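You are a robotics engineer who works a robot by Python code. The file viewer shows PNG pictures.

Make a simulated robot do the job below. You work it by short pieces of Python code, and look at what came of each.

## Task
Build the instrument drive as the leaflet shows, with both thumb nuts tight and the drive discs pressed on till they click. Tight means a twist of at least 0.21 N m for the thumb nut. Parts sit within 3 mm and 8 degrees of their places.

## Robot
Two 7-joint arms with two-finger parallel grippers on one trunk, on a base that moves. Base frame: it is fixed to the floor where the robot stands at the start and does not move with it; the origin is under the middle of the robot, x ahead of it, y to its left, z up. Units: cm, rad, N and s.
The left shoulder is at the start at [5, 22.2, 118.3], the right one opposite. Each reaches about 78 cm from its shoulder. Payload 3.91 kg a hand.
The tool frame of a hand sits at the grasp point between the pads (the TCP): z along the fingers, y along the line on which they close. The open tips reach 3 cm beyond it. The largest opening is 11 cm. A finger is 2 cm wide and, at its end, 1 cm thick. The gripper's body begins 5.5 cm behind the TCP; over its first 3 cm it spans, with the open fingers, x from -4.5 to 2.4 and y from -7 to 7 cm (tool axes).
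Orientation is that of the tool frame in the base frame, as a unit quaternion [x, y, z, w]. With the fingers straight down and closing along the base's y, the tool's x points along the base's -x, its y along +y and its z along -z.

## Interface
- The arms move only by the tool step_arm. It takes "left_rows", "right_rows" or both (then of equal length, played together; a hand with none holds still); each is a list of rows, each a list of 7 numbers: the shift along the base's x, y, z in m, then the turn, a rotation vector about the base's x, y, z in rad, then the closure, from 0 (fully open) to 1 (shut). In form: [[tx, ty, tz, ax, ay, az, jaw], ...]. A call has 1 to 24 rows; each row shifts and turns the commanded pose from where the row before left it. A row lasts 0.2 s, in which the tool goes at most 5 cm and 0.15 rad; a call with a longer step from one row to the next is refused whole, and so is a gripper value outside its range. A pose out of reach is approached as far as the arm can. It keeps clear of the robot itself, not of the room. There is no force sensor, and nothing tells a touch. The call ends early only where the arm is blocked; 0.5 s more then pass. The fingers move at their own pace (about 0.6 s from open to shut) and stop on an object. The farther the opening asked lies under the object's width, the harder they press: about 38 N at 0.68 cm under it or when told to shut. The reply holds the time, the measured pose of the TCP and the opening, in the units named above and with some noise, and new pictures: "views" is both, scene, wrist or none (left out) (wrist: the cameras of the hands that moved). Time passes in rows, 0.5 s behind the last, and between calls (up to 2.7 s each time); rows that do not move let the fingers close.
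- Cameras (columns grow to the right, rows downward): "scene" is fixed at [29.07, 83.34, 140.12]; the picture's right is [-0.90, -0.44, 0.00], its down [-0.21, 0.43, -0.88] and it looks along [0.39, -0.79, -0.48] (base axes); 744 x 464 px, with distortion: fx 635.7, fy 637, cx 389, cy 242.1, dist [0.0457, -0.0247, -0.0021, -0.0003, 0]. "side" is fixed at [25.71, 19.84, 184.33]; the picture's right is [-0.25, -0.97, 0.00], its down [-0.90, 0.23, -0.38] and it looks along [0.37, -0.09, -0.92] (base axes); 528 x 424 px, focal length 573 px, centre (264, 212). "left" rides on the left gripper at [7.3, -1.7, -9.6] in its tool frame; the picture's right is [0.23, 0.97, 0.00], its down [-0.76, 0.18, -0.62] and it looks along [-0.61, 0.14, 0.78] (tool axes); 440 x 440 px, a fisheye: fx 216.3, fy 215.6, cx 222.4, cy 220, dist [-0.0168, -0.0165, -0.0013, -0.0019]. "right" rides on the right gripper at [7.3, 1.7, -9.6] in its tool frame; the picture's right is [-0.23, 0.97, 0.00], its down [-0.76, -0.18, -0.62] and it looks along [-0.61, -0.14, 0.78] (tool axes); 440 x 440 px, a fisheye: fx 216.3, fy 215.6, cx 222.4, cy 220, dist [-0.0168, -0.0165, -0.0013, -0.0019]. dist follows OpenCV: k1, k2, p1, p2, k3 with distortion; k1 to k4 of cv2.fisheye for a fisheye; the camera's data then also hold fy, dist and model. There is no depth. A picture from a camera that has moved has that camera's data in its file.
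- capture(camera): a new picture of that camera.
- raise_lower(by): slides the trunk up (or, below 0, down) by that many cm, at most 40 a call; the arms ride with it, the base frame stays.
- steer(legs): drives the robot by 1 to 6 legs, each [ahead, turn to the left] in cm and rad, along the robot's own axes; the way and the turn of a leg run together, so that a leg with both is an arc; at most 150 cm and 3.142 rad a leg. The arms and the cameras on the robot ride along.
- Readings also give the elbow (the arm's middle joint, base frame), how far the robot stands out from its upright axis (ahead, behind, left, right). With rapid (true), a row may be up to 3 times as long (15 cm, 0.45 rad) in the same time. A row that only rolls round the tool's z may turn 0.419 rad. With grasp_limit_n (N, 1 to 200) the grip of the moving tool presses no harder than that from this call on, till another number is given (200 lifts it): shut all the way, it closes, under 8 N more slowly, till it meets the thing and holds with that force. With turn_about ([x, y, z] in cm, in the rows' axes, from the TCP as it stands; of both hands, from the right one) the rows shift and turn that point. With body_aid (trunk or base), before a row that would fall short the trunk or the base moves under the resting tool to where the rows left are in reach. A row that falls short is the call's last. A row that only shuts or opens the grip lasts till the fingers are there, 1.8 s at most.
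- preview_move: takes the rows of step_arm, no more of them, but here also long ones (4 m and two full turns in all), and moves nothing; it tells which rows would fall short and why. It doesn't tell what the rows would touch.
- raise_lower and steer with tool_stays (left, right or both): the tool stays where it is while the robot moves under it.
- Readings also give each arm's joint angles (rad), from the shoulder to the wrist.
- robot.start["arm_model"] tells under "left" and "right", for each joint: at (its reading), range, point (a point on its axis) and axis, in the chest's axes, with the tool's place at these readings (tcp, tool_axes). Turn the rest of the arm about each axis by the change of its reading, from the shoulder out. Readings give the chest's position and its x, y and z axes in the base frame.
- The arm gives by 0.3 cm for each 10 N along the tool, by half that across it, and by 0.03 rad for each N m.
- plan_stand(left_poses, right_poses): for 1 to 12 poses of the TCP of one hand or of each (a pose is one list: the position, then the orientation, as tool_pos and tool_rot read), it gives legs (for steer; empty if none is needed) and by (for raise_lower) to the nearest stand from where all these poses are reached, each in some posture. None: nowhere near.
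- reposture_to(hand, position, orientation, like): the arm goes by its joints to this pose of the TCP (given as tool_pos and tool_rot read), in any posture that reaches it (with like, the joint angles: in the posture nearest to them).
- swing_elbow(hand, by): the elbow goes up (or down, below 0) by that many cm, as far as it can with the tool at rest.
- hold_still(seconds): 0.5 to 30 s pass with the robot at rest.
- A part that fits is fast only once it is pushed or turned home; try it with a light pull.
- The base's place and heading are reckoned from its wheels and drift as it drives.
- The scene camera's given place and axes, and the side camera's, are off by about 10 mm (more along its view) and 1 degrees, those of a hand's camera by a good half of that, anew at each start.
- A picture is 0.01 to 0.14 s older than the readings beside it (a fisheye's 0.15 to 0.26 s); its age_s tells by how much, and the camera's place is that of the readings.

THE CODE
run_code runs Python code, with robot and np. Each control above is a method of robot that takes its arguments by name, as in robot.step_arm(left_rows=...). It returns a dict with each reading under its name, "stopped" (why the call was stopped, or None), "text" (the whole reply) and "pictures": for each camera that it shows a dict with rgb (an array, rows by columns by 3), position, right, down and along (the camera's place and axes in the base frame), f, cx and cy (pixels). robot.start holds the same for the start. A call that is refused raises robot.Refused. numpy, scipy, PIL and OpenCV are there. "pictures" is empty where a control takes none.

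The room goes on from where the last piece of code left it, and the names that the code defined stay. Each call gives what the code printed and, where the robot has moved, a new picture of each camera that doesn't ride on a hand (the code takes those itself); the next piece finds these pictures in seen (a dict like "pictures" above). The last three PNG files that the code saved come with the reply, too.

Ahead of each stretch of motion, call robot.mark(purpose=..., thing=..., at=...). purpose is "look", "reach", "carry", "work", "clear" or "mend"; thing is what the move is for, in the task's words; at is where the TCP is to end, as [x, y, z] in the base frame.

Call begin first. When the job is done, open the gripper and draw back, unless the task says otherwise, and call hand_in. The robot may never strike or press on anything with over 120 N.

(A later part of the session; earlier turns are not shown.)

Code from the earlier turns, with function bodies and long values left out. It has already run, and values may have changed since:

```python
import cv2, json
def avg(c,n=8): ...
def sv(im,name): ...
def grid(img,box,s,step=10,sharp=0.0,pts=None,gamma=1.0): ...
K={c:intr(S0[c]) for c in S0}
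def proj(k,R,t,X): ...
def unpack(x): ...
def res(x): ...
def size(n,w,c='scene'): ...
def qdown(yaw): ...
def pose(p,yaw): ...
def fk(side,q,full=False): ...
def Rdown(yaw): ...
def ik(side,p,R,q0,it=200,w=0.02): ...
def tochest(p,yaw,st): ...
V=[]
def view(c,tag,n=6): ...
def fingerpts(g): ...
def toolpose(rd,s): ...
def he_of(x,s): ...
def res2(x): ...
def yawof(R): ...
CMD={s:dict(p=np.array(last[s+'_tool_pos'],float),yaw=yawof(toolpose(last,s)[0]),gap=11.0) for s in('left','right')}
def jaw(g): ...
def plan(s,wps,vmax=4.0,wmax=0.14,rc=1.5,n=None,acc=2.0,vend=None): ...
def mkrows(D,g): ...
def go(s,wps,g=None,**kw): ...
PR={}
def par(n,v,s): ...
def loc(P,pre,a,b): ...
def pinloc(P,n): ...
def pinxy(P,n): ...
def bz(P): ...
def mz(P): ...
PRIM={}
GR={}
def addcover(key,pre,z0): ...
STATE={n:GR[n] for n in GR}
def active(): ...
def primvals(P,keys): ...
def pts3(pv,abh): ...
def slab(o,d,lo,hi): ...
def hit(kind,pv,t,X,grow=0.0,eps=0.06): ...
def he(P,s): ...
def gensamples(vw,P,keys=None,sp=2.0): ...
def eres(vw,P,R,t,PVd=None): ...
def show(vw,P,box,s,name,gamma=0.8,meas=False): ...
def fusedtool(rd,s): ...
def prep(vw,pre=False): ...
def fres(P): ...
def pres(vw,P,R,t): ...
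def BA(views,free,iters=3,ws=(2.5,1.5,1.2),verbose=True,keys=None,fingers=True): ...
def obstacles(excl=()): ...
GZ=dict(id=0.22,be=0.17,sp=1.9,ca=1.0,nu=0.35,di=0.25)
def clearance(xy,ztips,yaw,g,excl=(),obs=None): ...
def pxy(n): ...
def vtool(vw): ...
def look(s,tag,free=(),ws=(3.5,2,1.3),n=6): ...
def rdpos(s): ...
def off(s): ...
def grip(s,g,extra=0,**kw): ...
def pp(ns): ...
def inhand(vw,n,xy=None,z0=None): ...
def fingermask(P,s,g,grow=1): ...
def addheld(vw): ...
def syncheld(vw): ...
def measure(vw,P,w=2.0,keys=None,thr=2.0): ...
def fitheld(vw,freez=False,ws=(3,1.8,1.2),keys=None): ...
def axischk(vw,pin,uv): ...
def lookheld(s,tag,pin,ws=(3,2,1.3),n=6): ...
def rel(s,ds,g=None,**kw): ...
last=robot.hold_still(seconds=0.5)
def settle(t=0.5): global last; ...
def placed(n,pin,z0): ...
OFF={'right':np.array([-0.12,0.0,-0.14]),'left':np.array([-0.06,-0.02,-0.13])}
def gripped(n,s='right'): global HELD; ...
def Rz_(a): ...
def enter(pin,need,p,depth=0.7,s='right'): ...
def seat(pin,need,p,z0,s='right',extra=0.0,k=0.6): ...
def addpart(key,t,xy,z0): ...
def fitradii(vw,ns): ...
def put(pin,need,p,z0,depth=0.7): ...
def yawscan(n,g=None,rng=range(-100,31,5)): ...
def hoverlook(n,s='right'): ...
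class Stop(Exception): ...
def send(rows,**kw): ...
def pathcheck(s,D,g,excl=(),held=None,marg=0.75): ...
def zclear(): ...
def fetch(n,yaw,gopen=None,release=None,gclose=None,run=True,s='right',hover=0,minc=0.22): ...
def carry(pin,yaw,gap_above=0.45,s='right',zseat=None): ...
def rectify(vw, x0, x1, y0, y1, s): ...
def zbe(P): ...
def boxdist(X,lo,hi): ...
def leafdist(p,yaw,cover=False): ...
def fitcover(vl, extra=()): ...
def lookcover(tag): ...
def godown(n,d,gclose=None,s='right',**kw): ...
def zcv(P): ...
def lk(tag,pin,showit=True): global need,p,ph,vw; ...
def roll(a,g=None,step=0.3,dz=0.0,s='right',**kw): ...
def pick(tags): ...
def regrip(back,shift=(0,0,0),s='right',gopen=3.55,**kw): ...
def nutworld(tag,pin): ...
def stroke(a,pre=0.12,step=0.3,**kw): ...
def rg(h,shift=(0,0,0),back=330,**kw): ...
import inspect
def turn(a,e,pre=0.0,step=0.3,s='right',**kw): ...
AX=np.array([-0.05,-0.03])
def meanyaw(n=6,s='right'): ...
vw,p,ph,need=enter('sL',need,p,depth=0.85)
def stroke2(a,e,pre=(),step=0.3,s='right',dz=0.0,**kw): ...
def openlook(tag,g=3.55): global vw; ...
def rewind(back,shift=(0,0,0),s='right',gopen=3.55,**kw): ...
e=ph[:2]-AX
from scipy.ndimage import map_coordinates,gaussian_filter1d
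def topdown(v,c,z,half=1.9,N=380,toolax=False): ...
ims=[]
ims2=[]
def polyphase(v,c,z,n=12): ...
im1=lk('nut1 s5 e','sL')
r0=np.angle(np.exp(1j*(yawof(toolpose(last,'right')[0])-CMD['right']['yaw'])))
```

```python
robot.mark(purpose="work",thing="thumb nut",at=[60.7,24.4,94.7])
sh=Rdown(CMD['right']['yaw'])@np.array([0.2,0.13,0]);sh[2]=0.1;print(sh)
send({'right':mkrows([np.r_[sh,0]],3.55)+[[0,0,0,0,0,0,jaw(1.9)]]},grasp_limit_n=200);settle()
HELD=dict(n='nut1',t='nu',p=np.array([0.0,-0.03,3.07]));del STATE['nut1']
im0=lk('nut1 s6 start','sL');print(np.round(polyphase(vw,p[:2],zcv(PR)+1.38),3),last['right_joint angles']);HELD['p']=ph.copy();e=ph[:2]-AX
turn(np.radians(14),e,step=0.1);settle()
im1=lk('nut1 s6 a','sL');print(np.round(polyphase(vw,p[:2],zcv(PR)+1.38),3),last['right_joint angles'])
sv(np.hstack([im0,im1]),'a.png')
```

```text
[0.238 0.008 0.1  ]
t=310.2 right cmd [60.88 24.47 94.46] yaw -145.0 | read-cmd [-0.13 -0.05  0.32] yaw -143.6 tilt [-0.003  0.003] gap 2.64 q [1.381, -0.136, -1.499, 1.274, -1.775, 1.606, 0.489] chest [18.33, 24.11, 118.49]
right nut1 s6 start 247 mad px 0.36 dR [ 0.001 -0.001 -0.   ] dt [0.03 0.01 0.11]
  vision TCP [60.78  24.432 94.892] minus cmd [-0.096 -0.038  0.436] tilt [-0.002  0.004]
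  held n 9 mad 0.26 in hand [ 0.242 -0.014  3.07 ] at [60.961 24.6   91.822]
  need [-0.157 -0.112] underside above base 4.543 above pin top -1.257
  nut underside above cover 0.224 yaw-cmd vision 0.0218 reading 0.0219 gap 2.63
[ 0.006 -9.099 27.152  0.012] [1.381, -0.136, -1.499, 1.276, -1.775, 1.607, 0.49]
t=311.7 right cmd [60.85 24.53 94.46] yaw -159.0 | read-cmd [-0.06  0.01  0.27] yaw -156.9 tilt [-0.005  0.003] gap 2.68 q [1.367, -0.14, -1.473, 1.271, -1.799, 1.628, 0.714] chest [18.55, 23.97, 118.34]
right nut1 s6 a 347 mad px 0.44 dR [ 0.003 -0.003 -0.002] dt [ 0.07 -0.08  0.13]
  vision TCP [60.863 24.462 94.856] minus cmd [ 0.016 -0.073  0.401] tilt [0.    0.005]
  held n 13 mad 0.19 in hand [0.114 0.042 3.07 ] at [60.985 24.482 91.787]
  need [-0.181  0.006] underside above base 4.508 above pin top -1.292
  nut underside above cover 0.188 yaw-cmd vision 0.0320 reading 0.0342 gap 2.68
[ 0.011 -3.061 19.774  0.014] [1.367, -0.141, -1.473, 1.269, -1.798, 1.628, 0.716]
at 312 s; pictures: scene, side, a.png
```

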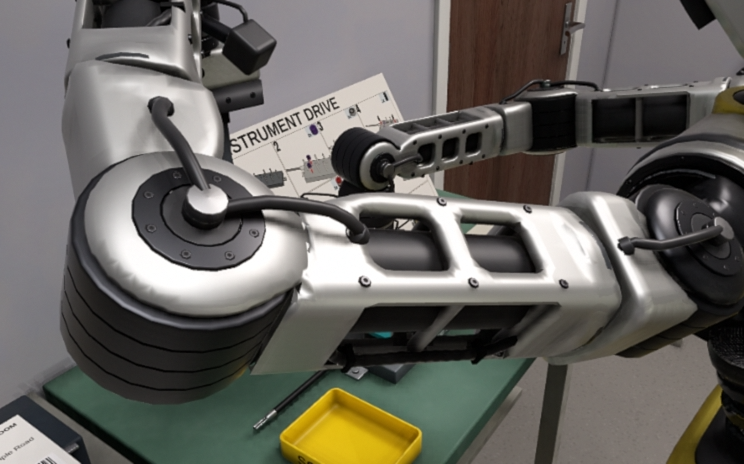

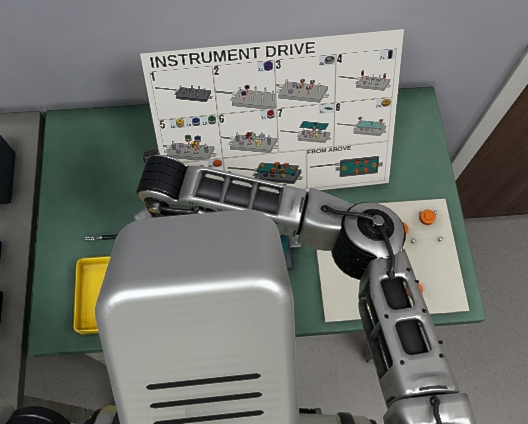

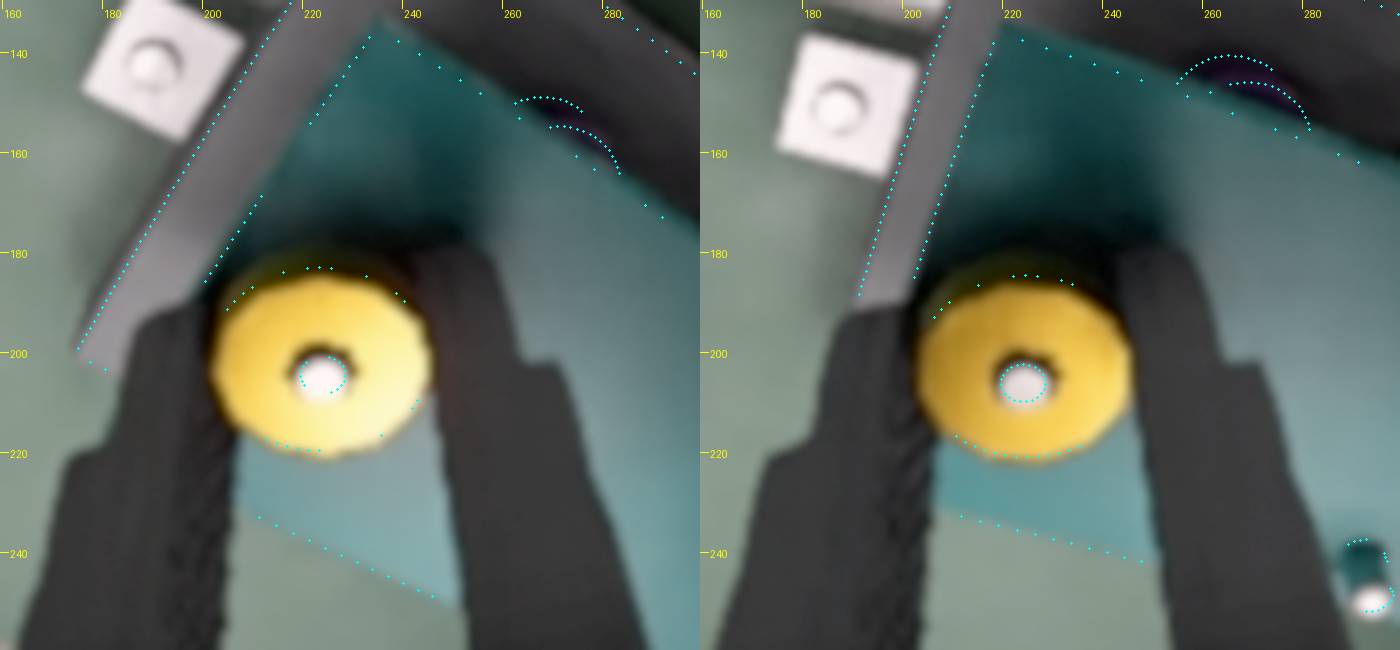

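```python
r0=np.angle(np.exp(1j*(yawof(toolpose(last,'right')[0])-CMD['right']['yaw'])))
placed('nut1','sL',zcv)
robot.mark(purpose="clear",thing="thumb nut",at=[60.8,24.5,99.0])
dsp=openlook('nut1 open6');print(last['right_joint angles'],r0-np.angle(np.exp(1j*(yawof(toolpose(last,'right')[0])-CMD['right']['yaw']))))
sv(show(vw,PR,(160,130,300,260),5,None,gamma=0.7),'a.png')
for n in ('d1','d2','d3','d4'): print(pxy(n));yawscan(n,3.55)
print({k:np.round(pinxy(PR,k),2) for k in ('sFL','sFR','sBL','sBR','sL','sR')},GZ)
```

```text
t=312.8 right cmd [60.85 24.53 94.46] yaw -159.0 | read-cmd [-0.05  0.01  0.27] yaw -157.6 tilt [-0.005  0.003] gap 3.57 q [1.367, -0.141, -1.473, 1.271, -1.799, 1.628, 0.726] chest [18.54, 23.97, 118.34]
right nut1 open6 376 mad px 0.48 dR [ 0.003 -0.002 -0.003] dt [ 0.1  -0.05  0.18]
spring back 0.0105 rad = 0.35 N m; q7 change 0.0100 TCP-cmd [ 0.048 -0.048  0.442]
[1.365, -0.141, -1.473, 1.269, -1.799, 1.628, 0.726] 0.01019249816069534
[ 56.1   -20.247]
d1 -100:0.6 -95:0.7 -90:0.8 -85:1.0 -80:1.1 -75:1.3 -70:1.2 -65:1.1 -60:1.1 -55:1.2 -50:1.2 -45:1.0 -40:0.9 -35:0.7 -30:0.6 -25:0.4 -20:0.3 -15:0.2 -10:0.1 -5:0.0 0:-0.0 5:-0.1 10:-0.1 15:-0.2 20:-0.2 25:-0.2 30:-0.2
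[ 54.977 -14.524]
d2 -100:0.6 -95:0.4 -90:0.2 -85:-0.1 -80:-0.3 -75:-0.3 -70:-0.3 -65:-0.3 -60:-0.3 -55:-0.3 -50:-0.3 -45:-0.3 -40:-0.3 -35:-0.2 -30:0.0 -25:0.2 -20:0.4 -15:0.6 -10:0.8 -5:0.8 0:0.6 5:0.6 10:0.6 15:0.7 20:0.7 25:0.7 30:0.7
[56.493 -5.873]
d3 -100:-0.3 -95:-0.3 -90:-0.3 -85:-0.3 -80:-0.3 -75:-0.3 -70:-0.3 -65:-0.3 -60:-0.3 -55:-0.2 -50:-0.1 -45:0.1 -40:0.3 -35:0.4 -30:0.6 -25:0.8 -20:1.0 -15:1.1 -10:1.3 -5:1.5 0:1.6 5:1.7 10:1.7 15:1.6 20:1.5 25:1.3 30:1.1
[ 43.491 -13.299]
d4 -100:3.0 -95:3.0 -90:3.0 -85:3.0 -80:3.0 -75:3.0 -70:3.0 -65:3.0 -60:3.0 -55:3.0 -50:3.0 -45:3.0 -40:3.0 -35:3.0 -30:3.0 -25:3.0 -20:3.0 -15:3.0 -10:3.0 -5:3.0 0:3.0 5:3.0 10:3.0 15:3.0 20:3.0 25:3.0 30:3.0
{'sFL': array([57.12, 17.95]), 'sFR': array([56.36, 13.19]), 'sBL': array([62.26, 17.13]), 'sBR': array([61.5 , 12.37]), 'sL': array([60.8 , 24.49]), 'sR': array([58.2 ,  8.24])} {'id': 0.22, 'be': 0.17, 'sp': 1.3, 'ca': 0.9, 'nu': 0.45, 'di': 0.25}
at 313 s; pictures: scene, side, a.png
```

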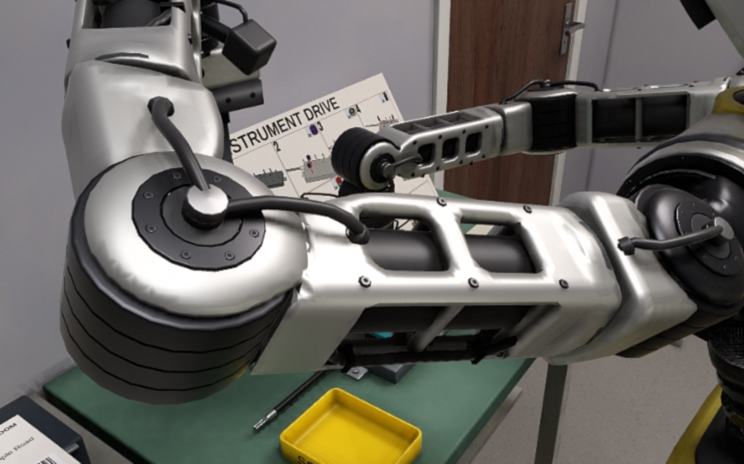

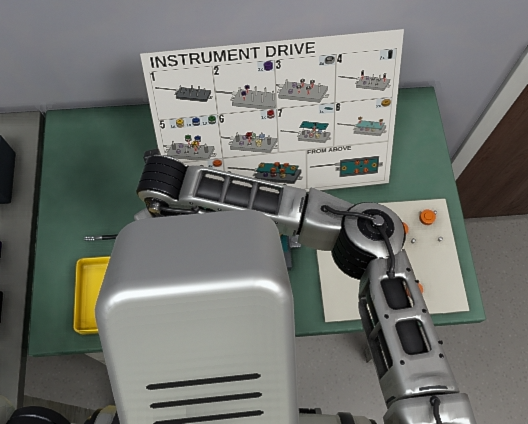

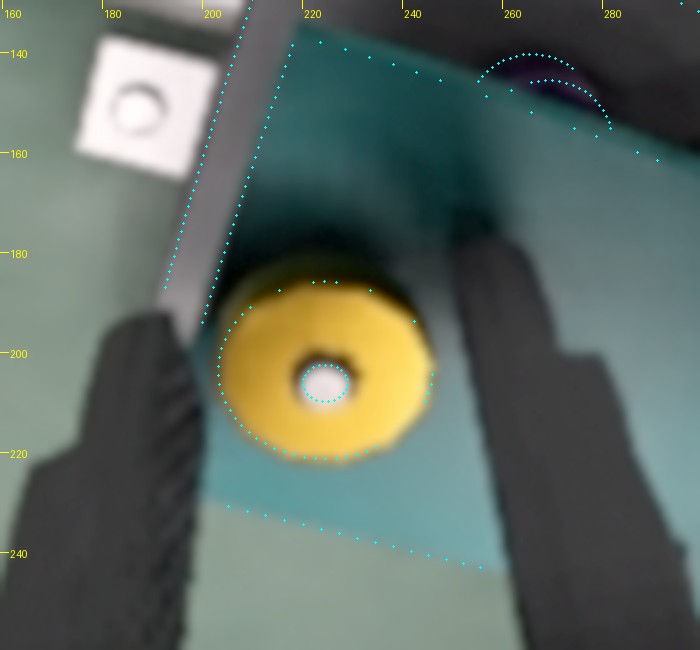

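```python
from PIL import Image
pic=avg('right',6)
a=np.clip(pic['f32']/255,0,1)**0.8*255 if pic['f32'].max()>2 else pic['f32']**0.8*255
sv(cv2.resize(a.astype(np.uint8),None,fx=2.2,fy=2.2,interpolation=cv2.INTER_CUBIC),'a.png')
sd=avg('side',10)
sv(grid(sd['f32'],(160,120,400,210),6,step=20,gamma=1.0),'b.png')
print([(i,v.get('tag')) for i,v in enumerate(V)][:30])
```

```text
[(0, 'stand'), (1, 'stand'), (2, 'mid1'), (3, 'park'), (4, 'hov id1'), (5, 'grip id1'), (6, 'hov iB'), (7, 'hov3 iB'), (8, 'in3 iB'), (9, 'seat iB'), (10, 'grip id2'), (11, 'hov id2'), (12, 'in id2'), (13, 'seat id2'), (14, 'grip be1'), (15, 'hov be1'), (16, 'in be1'), (17, 'seat be1'), (18, 'grip be4'), (19, 'hov be4'), (20, 'in be4'), (21, 'seat be4'), (22, 'grip be2'), (23, 'hov be2'), (24, 'in be2'), (25, 'seat be2'), (26, 'pre be3'), (27, 'grip be3'), (28, 'hov be3'), (29, 'in be3')]
at 313 s; pictures: a.png, b.png
```

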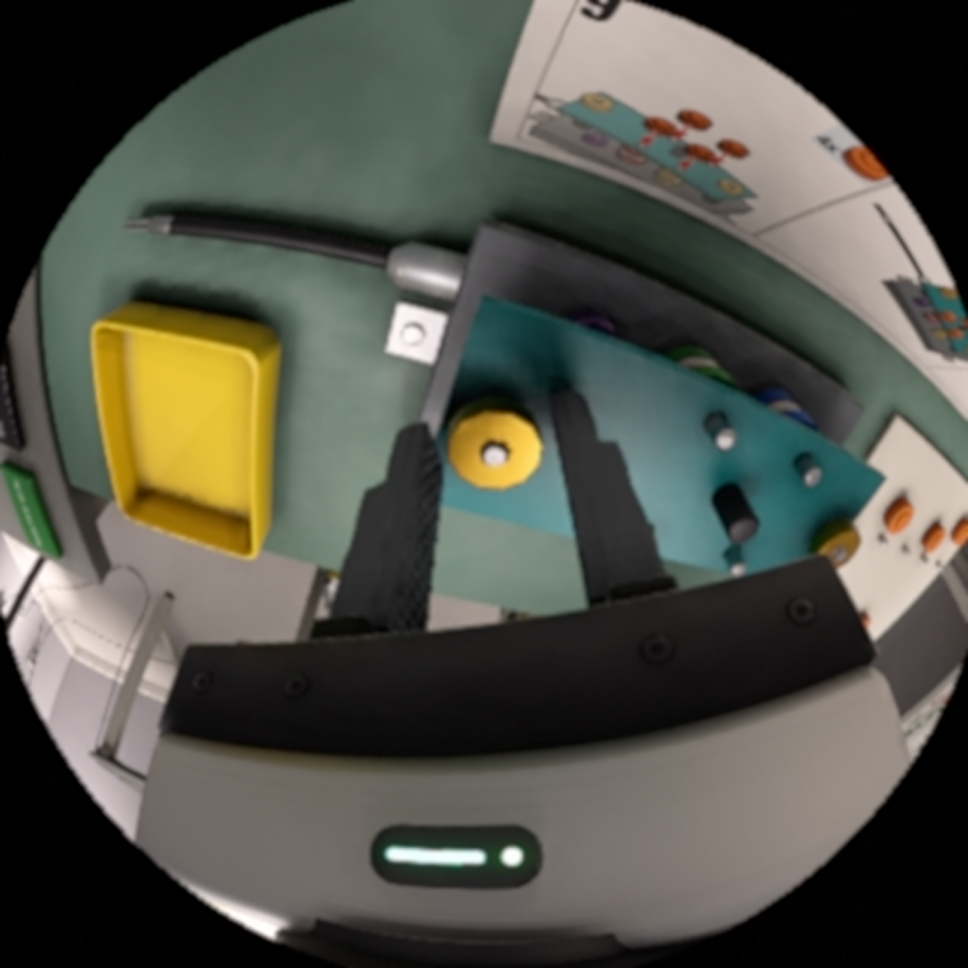

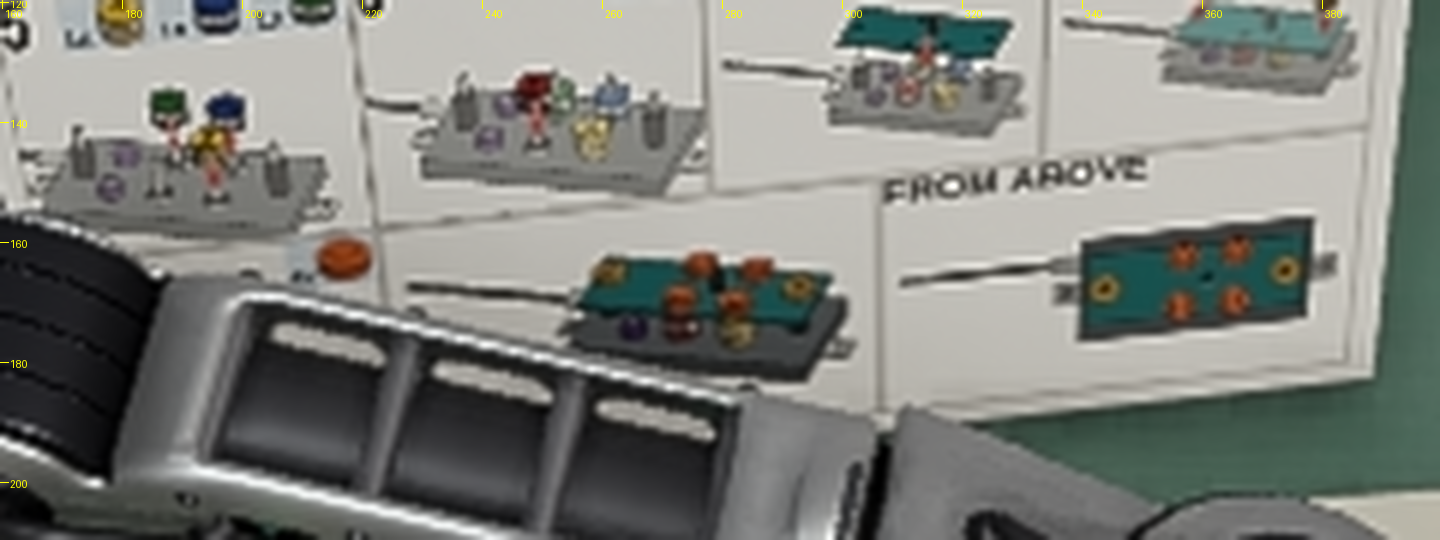

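```python
a=grid(pic['f32'],(270,30,410,110),7,step=20,gamma=0.8)
b=grid(V[89]['f32'],(190,200,330,280),7,step=20,gamma=0.7)
sv(np.vstack([a,b]),'a.png')
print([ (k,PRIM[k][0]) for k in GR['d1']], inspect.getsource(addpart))
```

```text
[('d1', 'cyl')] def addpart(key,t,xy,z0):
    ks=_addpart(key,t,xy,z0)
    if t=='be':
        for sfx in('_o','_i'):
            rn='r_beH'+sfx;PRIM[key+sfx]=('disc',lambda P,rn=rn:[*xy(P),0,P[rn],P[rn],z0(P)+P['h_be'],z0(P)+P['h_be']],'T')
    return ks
at 313 s; pictures: a.png
```

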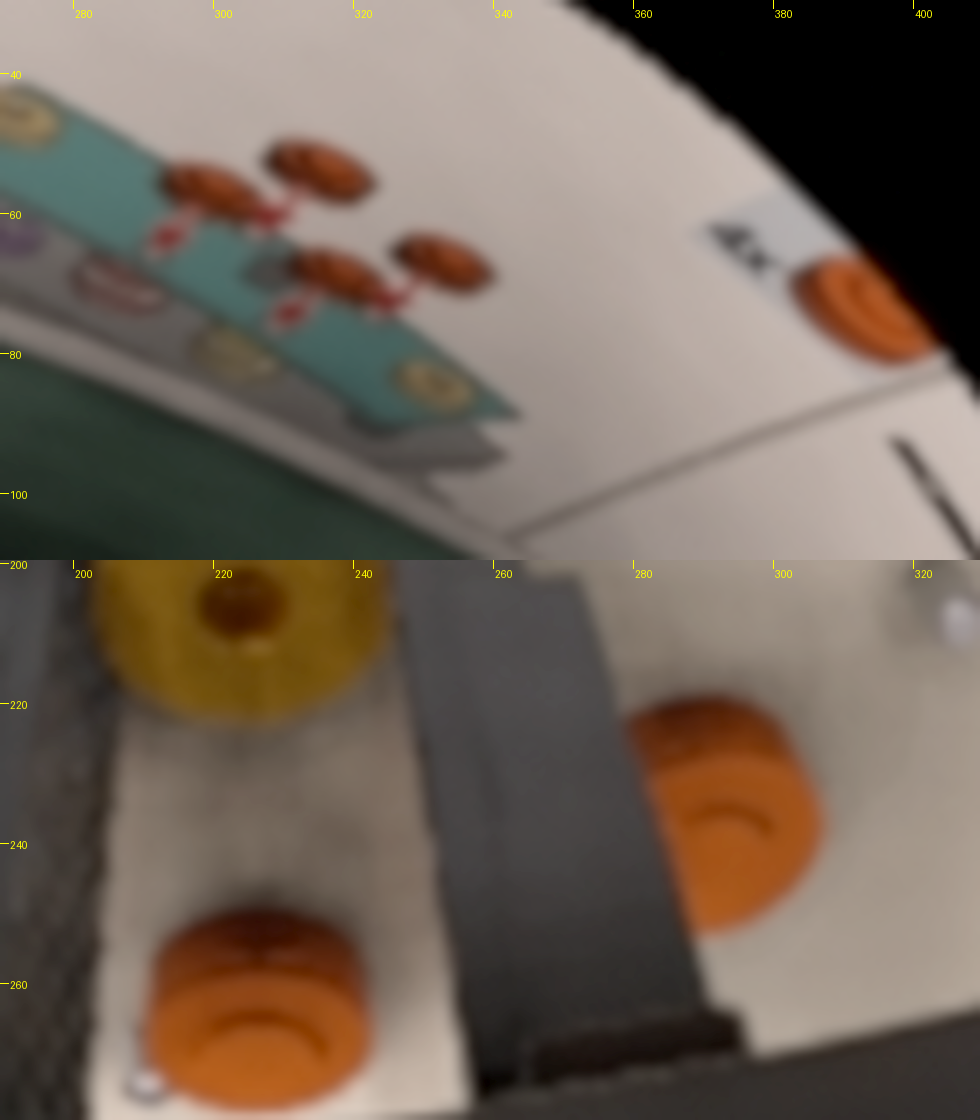

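```python
OFF['right']=np.array([0.0,-0.05,0.40])
D=fetch('d4',np.radians(-60),gopen=3.7,hover=1.7,run=False);print(np.round(D[:5],2))
fetch('d4',np.radians(-60),gopen=3.7,hover=1.7)
vw,d=hoverlook('d4');sv(show(vw,PR,(130,110,330,290),4,None,gamma=0.8),'a.png')
```

```text
rows 17 exit (0.32, 'Pnut1', array([60.81, 24.41, 96.39, -2.77,  3.55])) entry (0.47, 'd4', array([ 43.49, -13.29,  90.61,  -1.05,   3.7 ]))
[[ 0.    0.    1.23  0.  ]
 [-0.15 -0.33  2.57  0.02]
 [-1.33 -2.9   0.47  0.13]
 [-1.38 -3.   -0.2   0.14]
 [-1.38 -3.   -0.2   0.14]]
rows 17 exit (0.32, 'Pnut1', array([60.81, 24.41, 96.39, -2.77,  3.55])) entry (0.47, 'd4', array([ 43.49, -13.29,  90.61,  -1.05,   3.7 ]))
t=317.2 right cmd [ 43.49 -13.25  90.11] yaw -60.0 | read-cmd [-0.15 -0.07  0.38] yaw -58.9 tilt [0.002 0.003] gap 3.66 q [1.175, 1.278, -1.461, 2.157, -1.815, 1.408, -1.496] chest [18.55, 23.97, 118.34]
right pre d4 278 mad px 0.11 dR [-0.001 -0.001  0.003] dt [ 0.09 -0.11 -0.04]
  vision TCP [ 43.303 -13.326  90.377] minus cmd [-0.188 -0.077  0.269] tips-cmd xy [-0.18  -0.076] tilt [0.004 0.   ] yaw -58.92
  to go [ 0.158  0.043 -1.569]
at 318 s; pictures: scene, side, a.png
```

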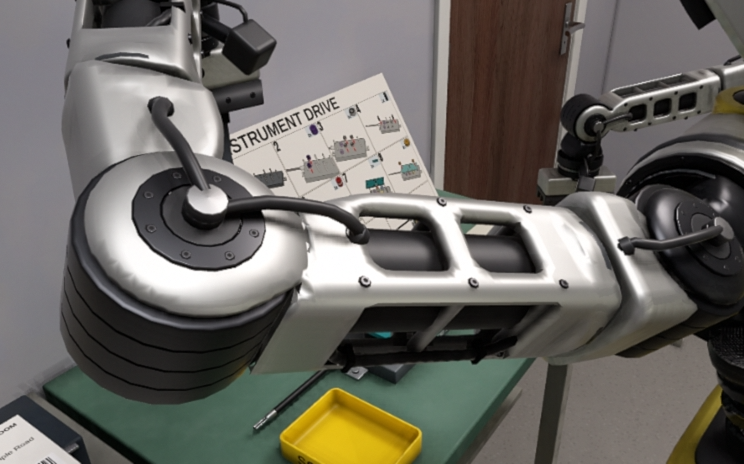

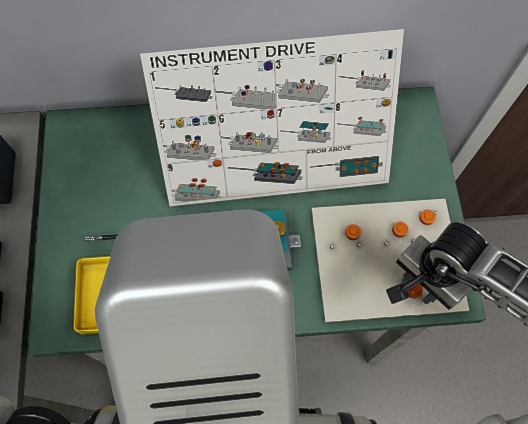

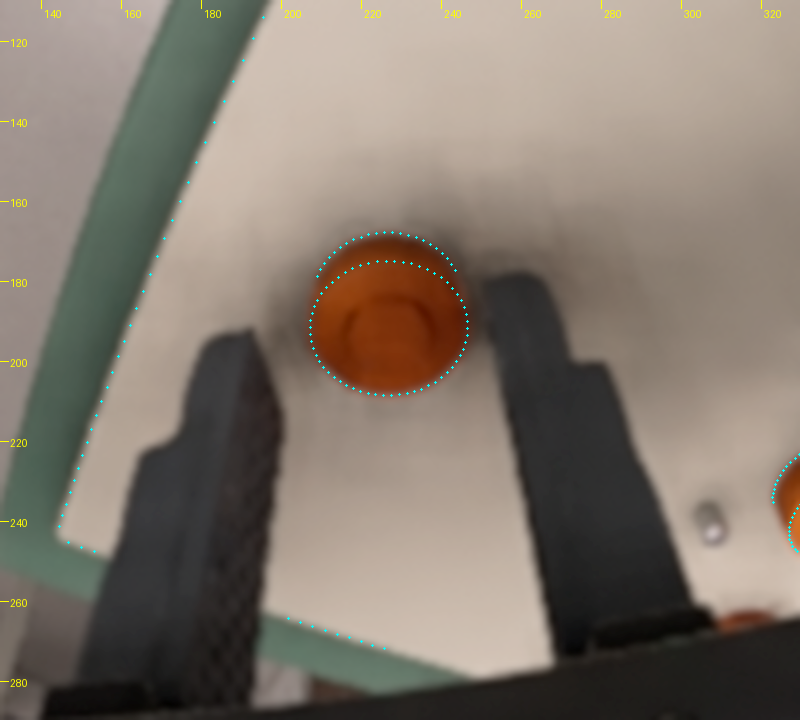

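```python
GZ['di']=0.33
godown('d4',d+np.array([0,0,0.08]),gclose=1.9)
vw=gripped('d4');sv(show(vw,PR,(160,130,300,260),5,None,gamma=0.7),'a.png');print(last['right_finger_gap'],HELD)
```

```text
t=319.0 right cmd [ 43.67 -13.19  88.62] yaw -60.0 | read-cmd [-0.25 -0.03  0.36] yaw -59.1 tilt [0.003 0.001] gap 2.65 q [1.145, 1.262, -1.477, 2.138, -1.848, 1.377, -1.492] chest [18.54, 23.97, 118.34]
right grip d4 169 mad px 0.12 dR [-0.     0.     0.002] dt [ 0.02 -0.08 -0.09]
  vision TCP minus cmd [-0.232 -0.107  0.274] tilt [0.003 0.001] map in hand [0.002 0.024 2.997]
  held n 51 mad 0.18 in hand [-0.028 -0.044  2.997] at [ 43.426 -13.343  85.897]
2.64 {'n': 'd4', 't': 'di', 'p': array([-0.028, -0.044,  2.997])}
at 320 s; pictures: scene, side, a.png
```

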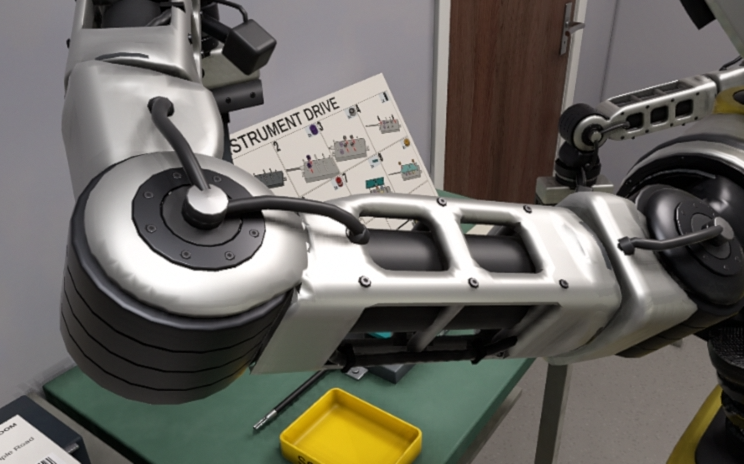

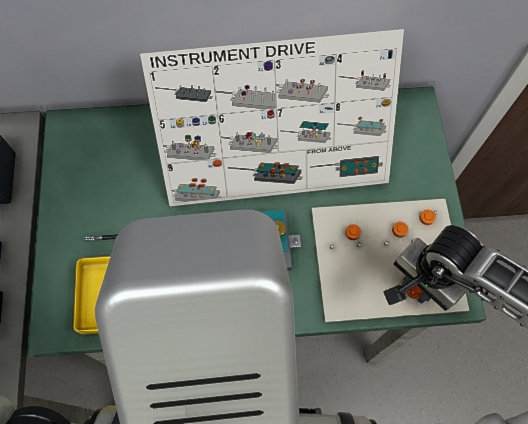

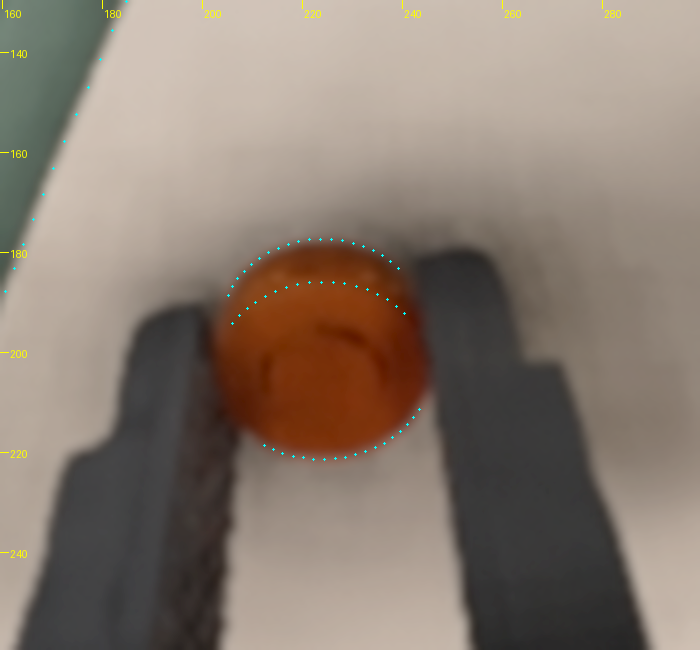

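```python
OFF['right']=np.array([-0.2,-0.08,0.3])
vw,p,ph,need=carry('sBL',np.radians(-10),zseat=zcv(PR))
sv(show(vw,PR,(140,110,320,270),5,None,gamma=0.7),'a.png')
```

```text
rows 15 (0.72, 'Qcoverknob', array([62.09, 16.93, 96.48, -0.18,  2.45]))
t=322.9 right cmd [62.44 17.26 95.71] yaw -10.0 | read-cmd [-0.06 -0.25  0.29] yaw -8.9 tilt [ 0.002 -0.002] gap 2.64 q [1.424, 0.058, -1.491, 1.37, -1.73, 1.613, -1.958] chest [18.52, 23.95, 118.27]
right hov d4 623 mad px 0.32 dR [ 0.002 -0.     0.003] dt [-0.08  0.11 -0.01]
  vision TCP [62.27  17.135 96.01 ] minus cmd [-0.169 -0.123  0.304] tilt [ 0. -0.]
  held n 36 mad 0.12 in hand [-0.011 -0.032  2.997] at [62.276 17.101 93.013]
  need [-0.017  0.028] underside above base 5.734 above pin top 0.454
at 323 s; pictures: scene, side, a.png
```

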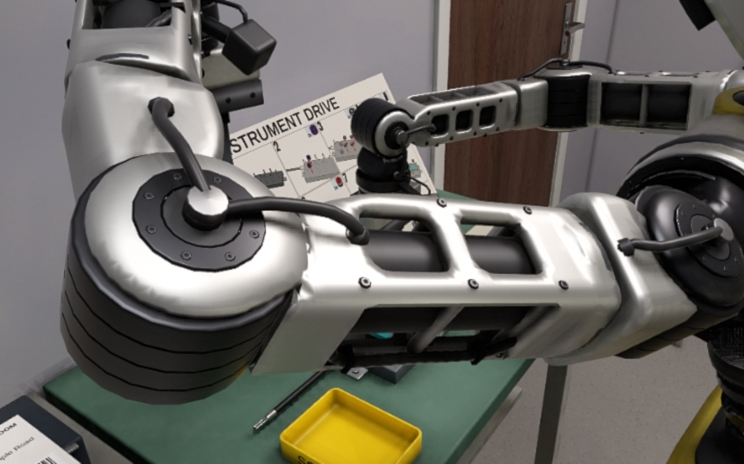

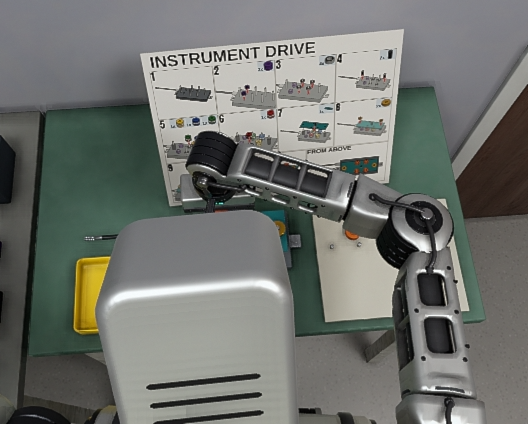

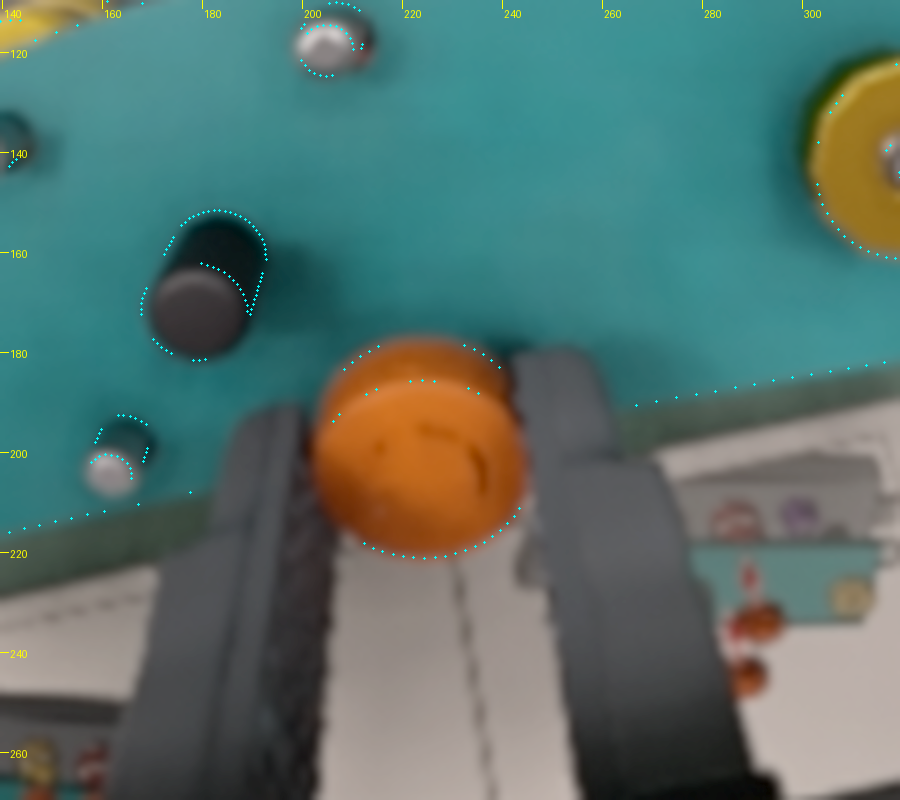

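```python
HELD['p']=ph.copy()
vw,p,ph,need=enter('sBL',need,p,depth=0.6)
print('underside above cover',p[2]-zcv(PR))
sv(show(vw,PR,(140,110,320,270),5,None,gamma=0.7),'a.png')
```

```text
t=324.9 right cmd [62.42 17.29 94.65] yaw -10.0 | read-cmd [-0.23 -0.17  0.21] yaw -9.1 tilt [ 0.002 -0.002] gap 2.64 q [1.408, 0.058, -1.503, 1.372, -1.744, 1.597, -1.955] chest [18.53, 23.95, 118.26]
right in d4 635 mad px 0.34 dR [0.001 0.001 0.002] dt [-0.01  0.08  0.08]
  vision TCP [62.179 17.203 94.94 ] minus cmd [-0.243 -0.083  0.288] tilt [ 0.001 -0.001]
  held n 37 mad 0.19 in hand [-0.005 -0.031  2.997] at [62.182 17.168 91.942]
  need [ 0.077 -0.039] underside above base 4.664 above pin top -0.616
  went down 1.070 of 1.054
underside above cover 0.3443053781934253
at 325 s; pictures: scene, side, a.png
```

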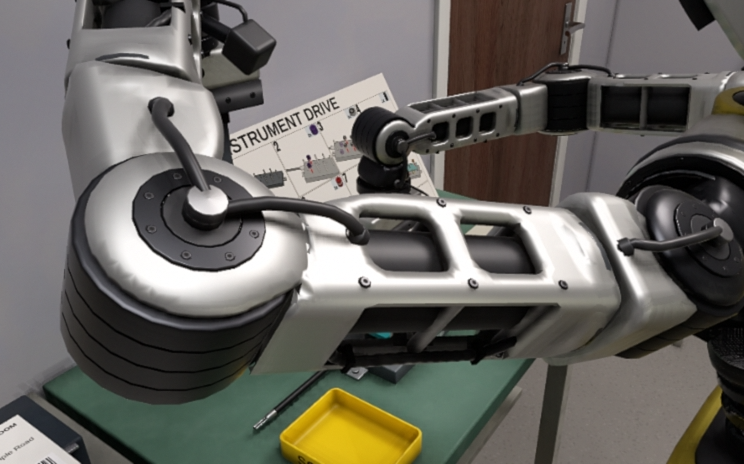

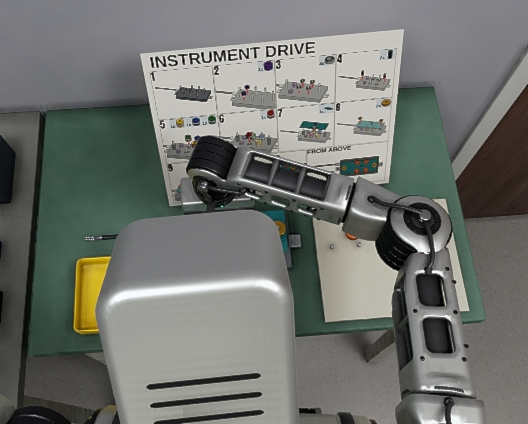

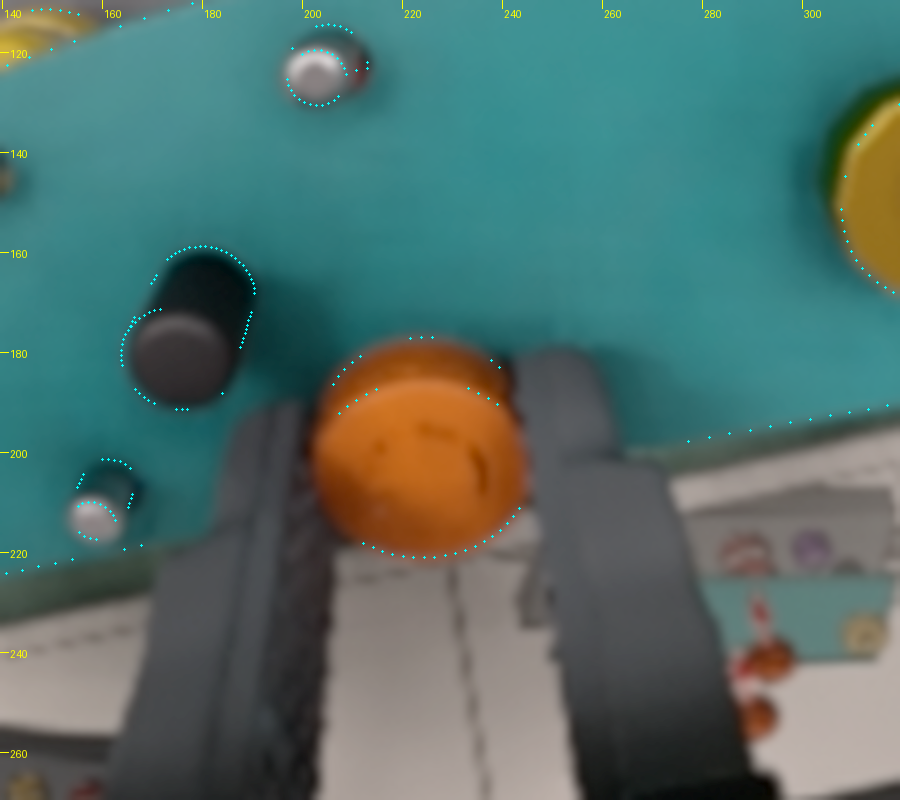

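```python
def lkd(tag,pin):
    global vw,p,ph,need
    vw,p,ph,need=lookheld('right',tag,pin);Rt,tt=vtool(vw)
    print('  disc underside above cover %.3f'%(p[2]-zcv(PR)),'TCP z %.3f minus cmd %.3f'%(tt[2],tt[2]-CMD['right']['p'][2]),'gap',last['right_finger_gap'])
    return show(vw,PR,(160,130,300,260),5,None,gamma=0.7)
robot.mark(purpose="work",thing="drive disc",at=[62.26,17.13,94.6])
rel('right',[(0.04,-0.02,-0.2),(0,0,-0.25),(0,0,-0.2)]);settle()
im0=lkd('press1 d4','sBL');sv(im0,'a.png')
```

```text
t=326.2 right cmd [62.46 17.27 94.  ] yaw -10.0 | read-cmd [-0.19 -0.08  0.69] yaw -9.1 tilt [0.    0.004] gap 2.64 q [1.403, 0.059, -1.504, 1.367, -1.745, 1.588, -1.962] chest [18.5, 24.04, 118.25]
right press1 d4 632 mad px 0.33 dR [ 0.001 -0.     0.001] dt [-0.05 -0.02  0.02]
  vision TCP [62.221 17.156 94.71 ] minus cmd [-0.241 -0.109  0.709] tilt [0.001 0.005]
  held n 38 mad 0.23 in hand [-0.009 -0.044  2.997] at [62.225 17.126 91.713]
  need [0.033 0.003] underside above base 4.434 above pin top -0.846
  disc underside above cover 0.115 TCP z 94.710 minus cmd 0.709 gap 2.64
at 327 s; pictures: scene, side, a.png
```

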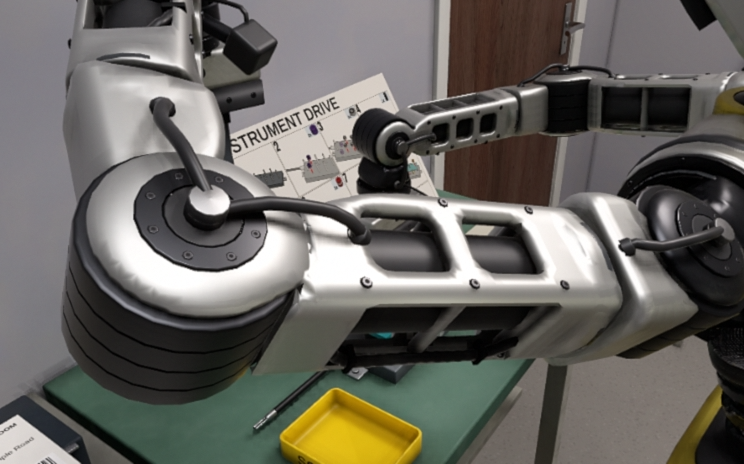

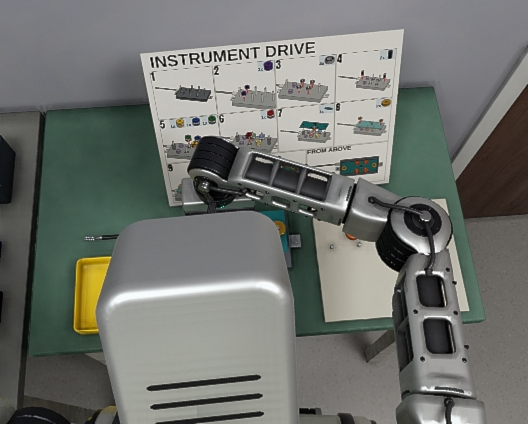

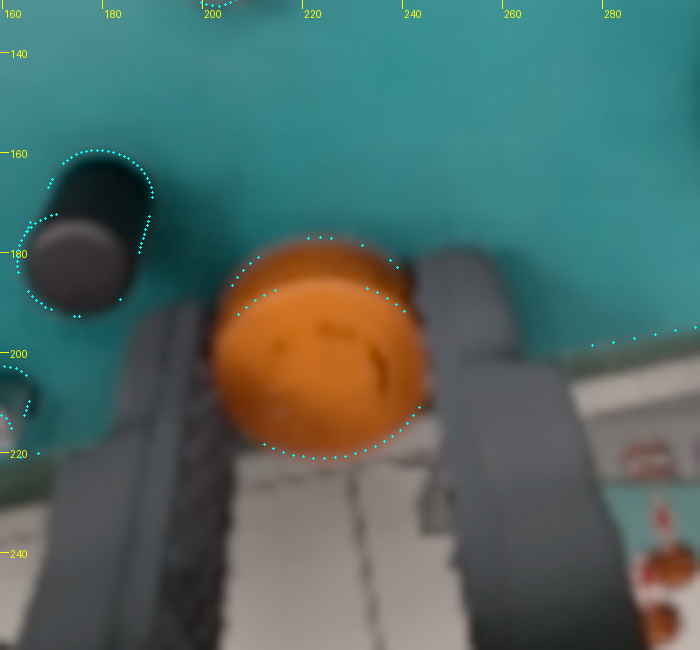

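```python
rel('right',[(0,0,-0.22),(0,0,-0.2)]);settle()
im0=lkd('press2 d4','sBL');sv(im0,'a.png')
```

```text
t=327.3 right cmd [62.46 17.27 93.58] yaw -10.0 | read-cmd [-0.19 -0.08  1.11] yaw -9.1 tilt [0.002 0.004] gap 2.64 q [1.403, 0.058, -1.504, 1.365, -1.745, 1.588, -1.962] chest [18.46, 24.03, 118.25]
right press2 d4 631 mad px 0.33 dR [0.001 0.001 0.001] dt [-0.05 -0.03  0.02]
  vision TCP [62.219 17.163 94.709] minus cmd [-0.243 -0.103  1.128] tilt [0.002 0.002]
  held n 38 mad 0.24 in hand [-0.007 -0.042  2.997] at [62.224 17.127 91.712]
  need [0.035 0.002] underside above base 4.433 above pin top -0.847
  disc underside above cover 0.114 TCP z 94.709 minus cmd 1.128 gap 2.64
at 328 s; pictures: scene, side, a.png
```

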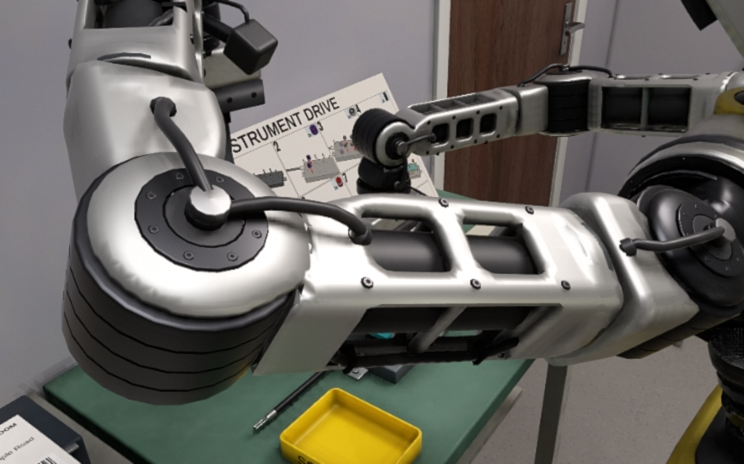

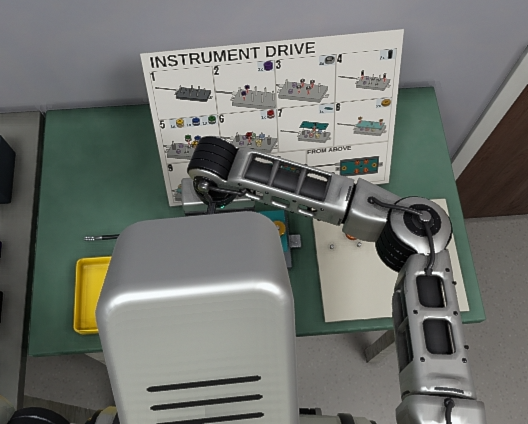

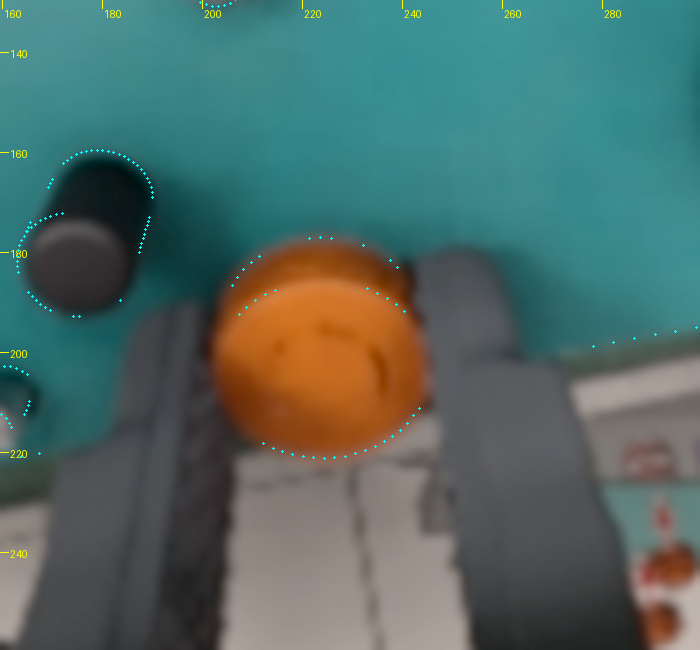

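```python
rel('right',[(0,0,0.5),(0,0,0.35),(0,0,0.2)]);settle()
im0=lkd('pull d4','sBL');sv(im0,'a.png')
```

```text
t=328.6 right cmd [62.46 17.27 94.63] yaw -10.0 | read-cmd [-0.19 -0.08  0.06] yaw -9.1 tilt [0.    0.002] gap 2.64 q [1.405, 0.059, -1.506, 1.37, -1.744, 1.59, -1.957] chest [18.57, 23.99, 118.25]
right pull d4 628 mad px 0.34 dR [ 0.001 -0.002 -0.   ] dt [ 0.01  0.07 -0.02]
  vision TCP [62.251 17.174 95.02 ] minus cmd [-0.211 -0.092  0.388] tilt [0.002 0.001]
  held n 41 mad 0.25 in hand [-0.009 -0.03   2.997] at [62.26  17.147 92.022]
  need [-0.001 -0.018] underside above base 4.744 above pin top -0.536
  disc underside above cover 0.424 TCP z 95.020 minus cmd 0.388 gap 2.64
at 329 s; pictures: scene, side, a.png
```

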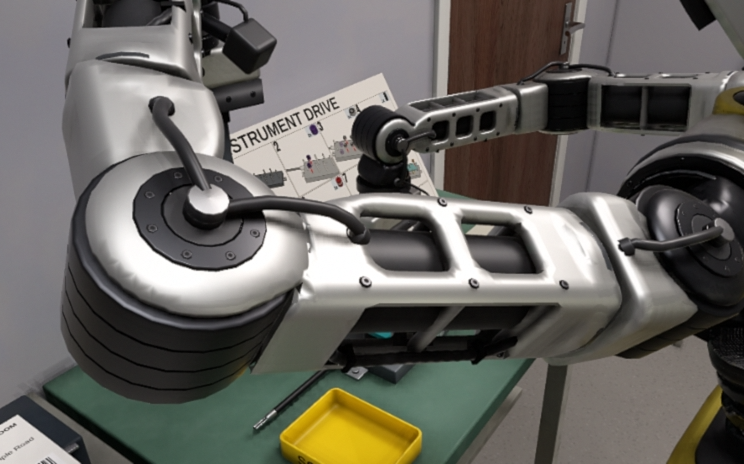

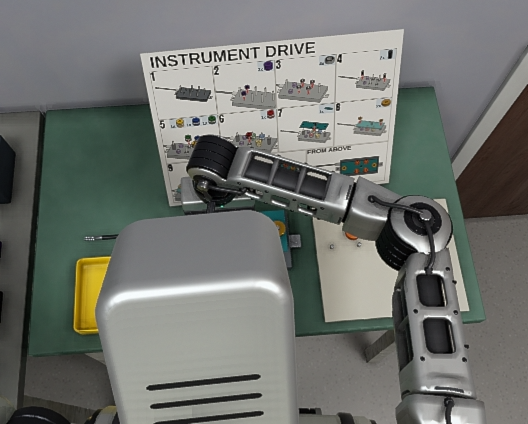

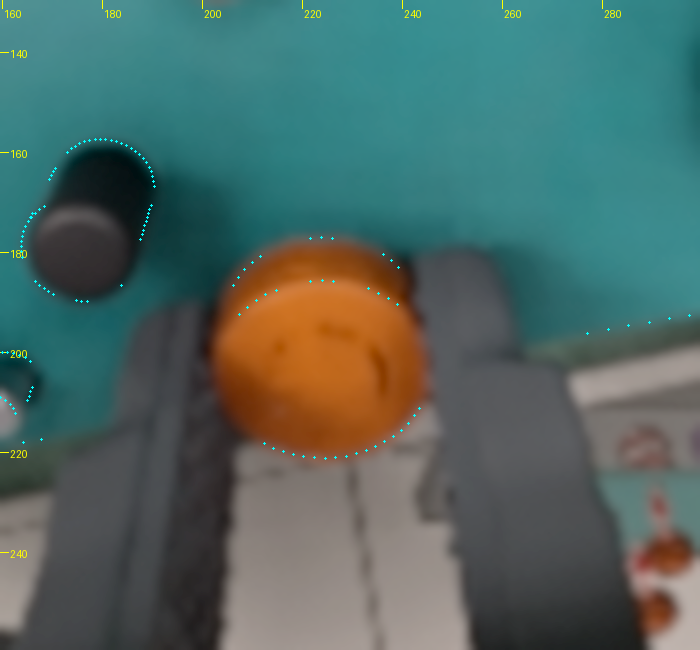

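```python
robot.mark(purpose="work",thing="drive disc",at=[62.26,17.13,94.7])
rel('right',[(0,0,0.35),(0,0,0.4)]);settle()
im0=lkd('clear d4','sBL');off0=vtool(vw)[1][2]-CMD['right']['p'][2]
above=p[2]-bz(PR)-PR['h_sh']
rel('right',[(need[0],need[1],-max(above-0.1,0)),(0,0,-0.2),(0,0,-0.3),(0,0,-0.25)]);settle()
im1=lkd('in2 d4','sBL');sv(np.hstack([im0,im1]),'a.png')
```

```text
t=329.9 right cmd [62.46 17.27 95.38] yaw -10.0 | read-cmd [-0.26 -0.1   0.32] yaw -8.9 tilt [-0.002  0.   ] gap 2.64 q [1.422, 0.058, -1.494, 1.37, -1.73, 1.609, -1.957] chest [18.5, 23.95, 118.23]
right clear d4 623 mad px 0.34 dR [-0.    -0.002  0.   ] dt [0.05 0.   0.07]
  vision TCP [62.253 17.172 95.764] minus cmd [-0.208 -0.094  0.383] tilt [-0.001 -0.   ]
  held n 37 mad 0.16 in hand [-0.006 -0.033  2.997] at [62.253 17.138 92.767]
  need [ 0.006 -0.009] underside above base 5.489 above pin top 0.209
  disc underside above cover 1.169 TCP z 95.764 minus cmd 0.383 gap 2.64
t=331.5 right cmd [62.47 17.26 94.52] yaw -10.0 | read-cmd [-0.12 -0.14  0.33] yaw -8.9 tilt [-0.002  0.   ] gap 2.64 q [1.408, 0.058, -1.506, 1.368, -1.742, 1.593, -1.958] chest [18.5, 23.95, 118.22]
right in2 d4 640 mad px 0.34 dR [-0.    -0.001  0.   ] dt [-0.13  0.01 -0.02]
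  vision TCP [62.217 17.128 94.85 ] minus cmd [-0.251 -0.128  0.327] tilt [-0.001 -0.   ]
  held n 39 mad 0.22 in hand [-0.008 -0.031  2.997] at [62.217 17.096 91.853]
  need [0.041 0.033] underside above base 4.574 above pin top -0.706
  disc underside above cover 0.255 TCP z 94.850 minus cmd 0.327 gap 2.64
at 332 s; pictures: scene, side, a.png
```

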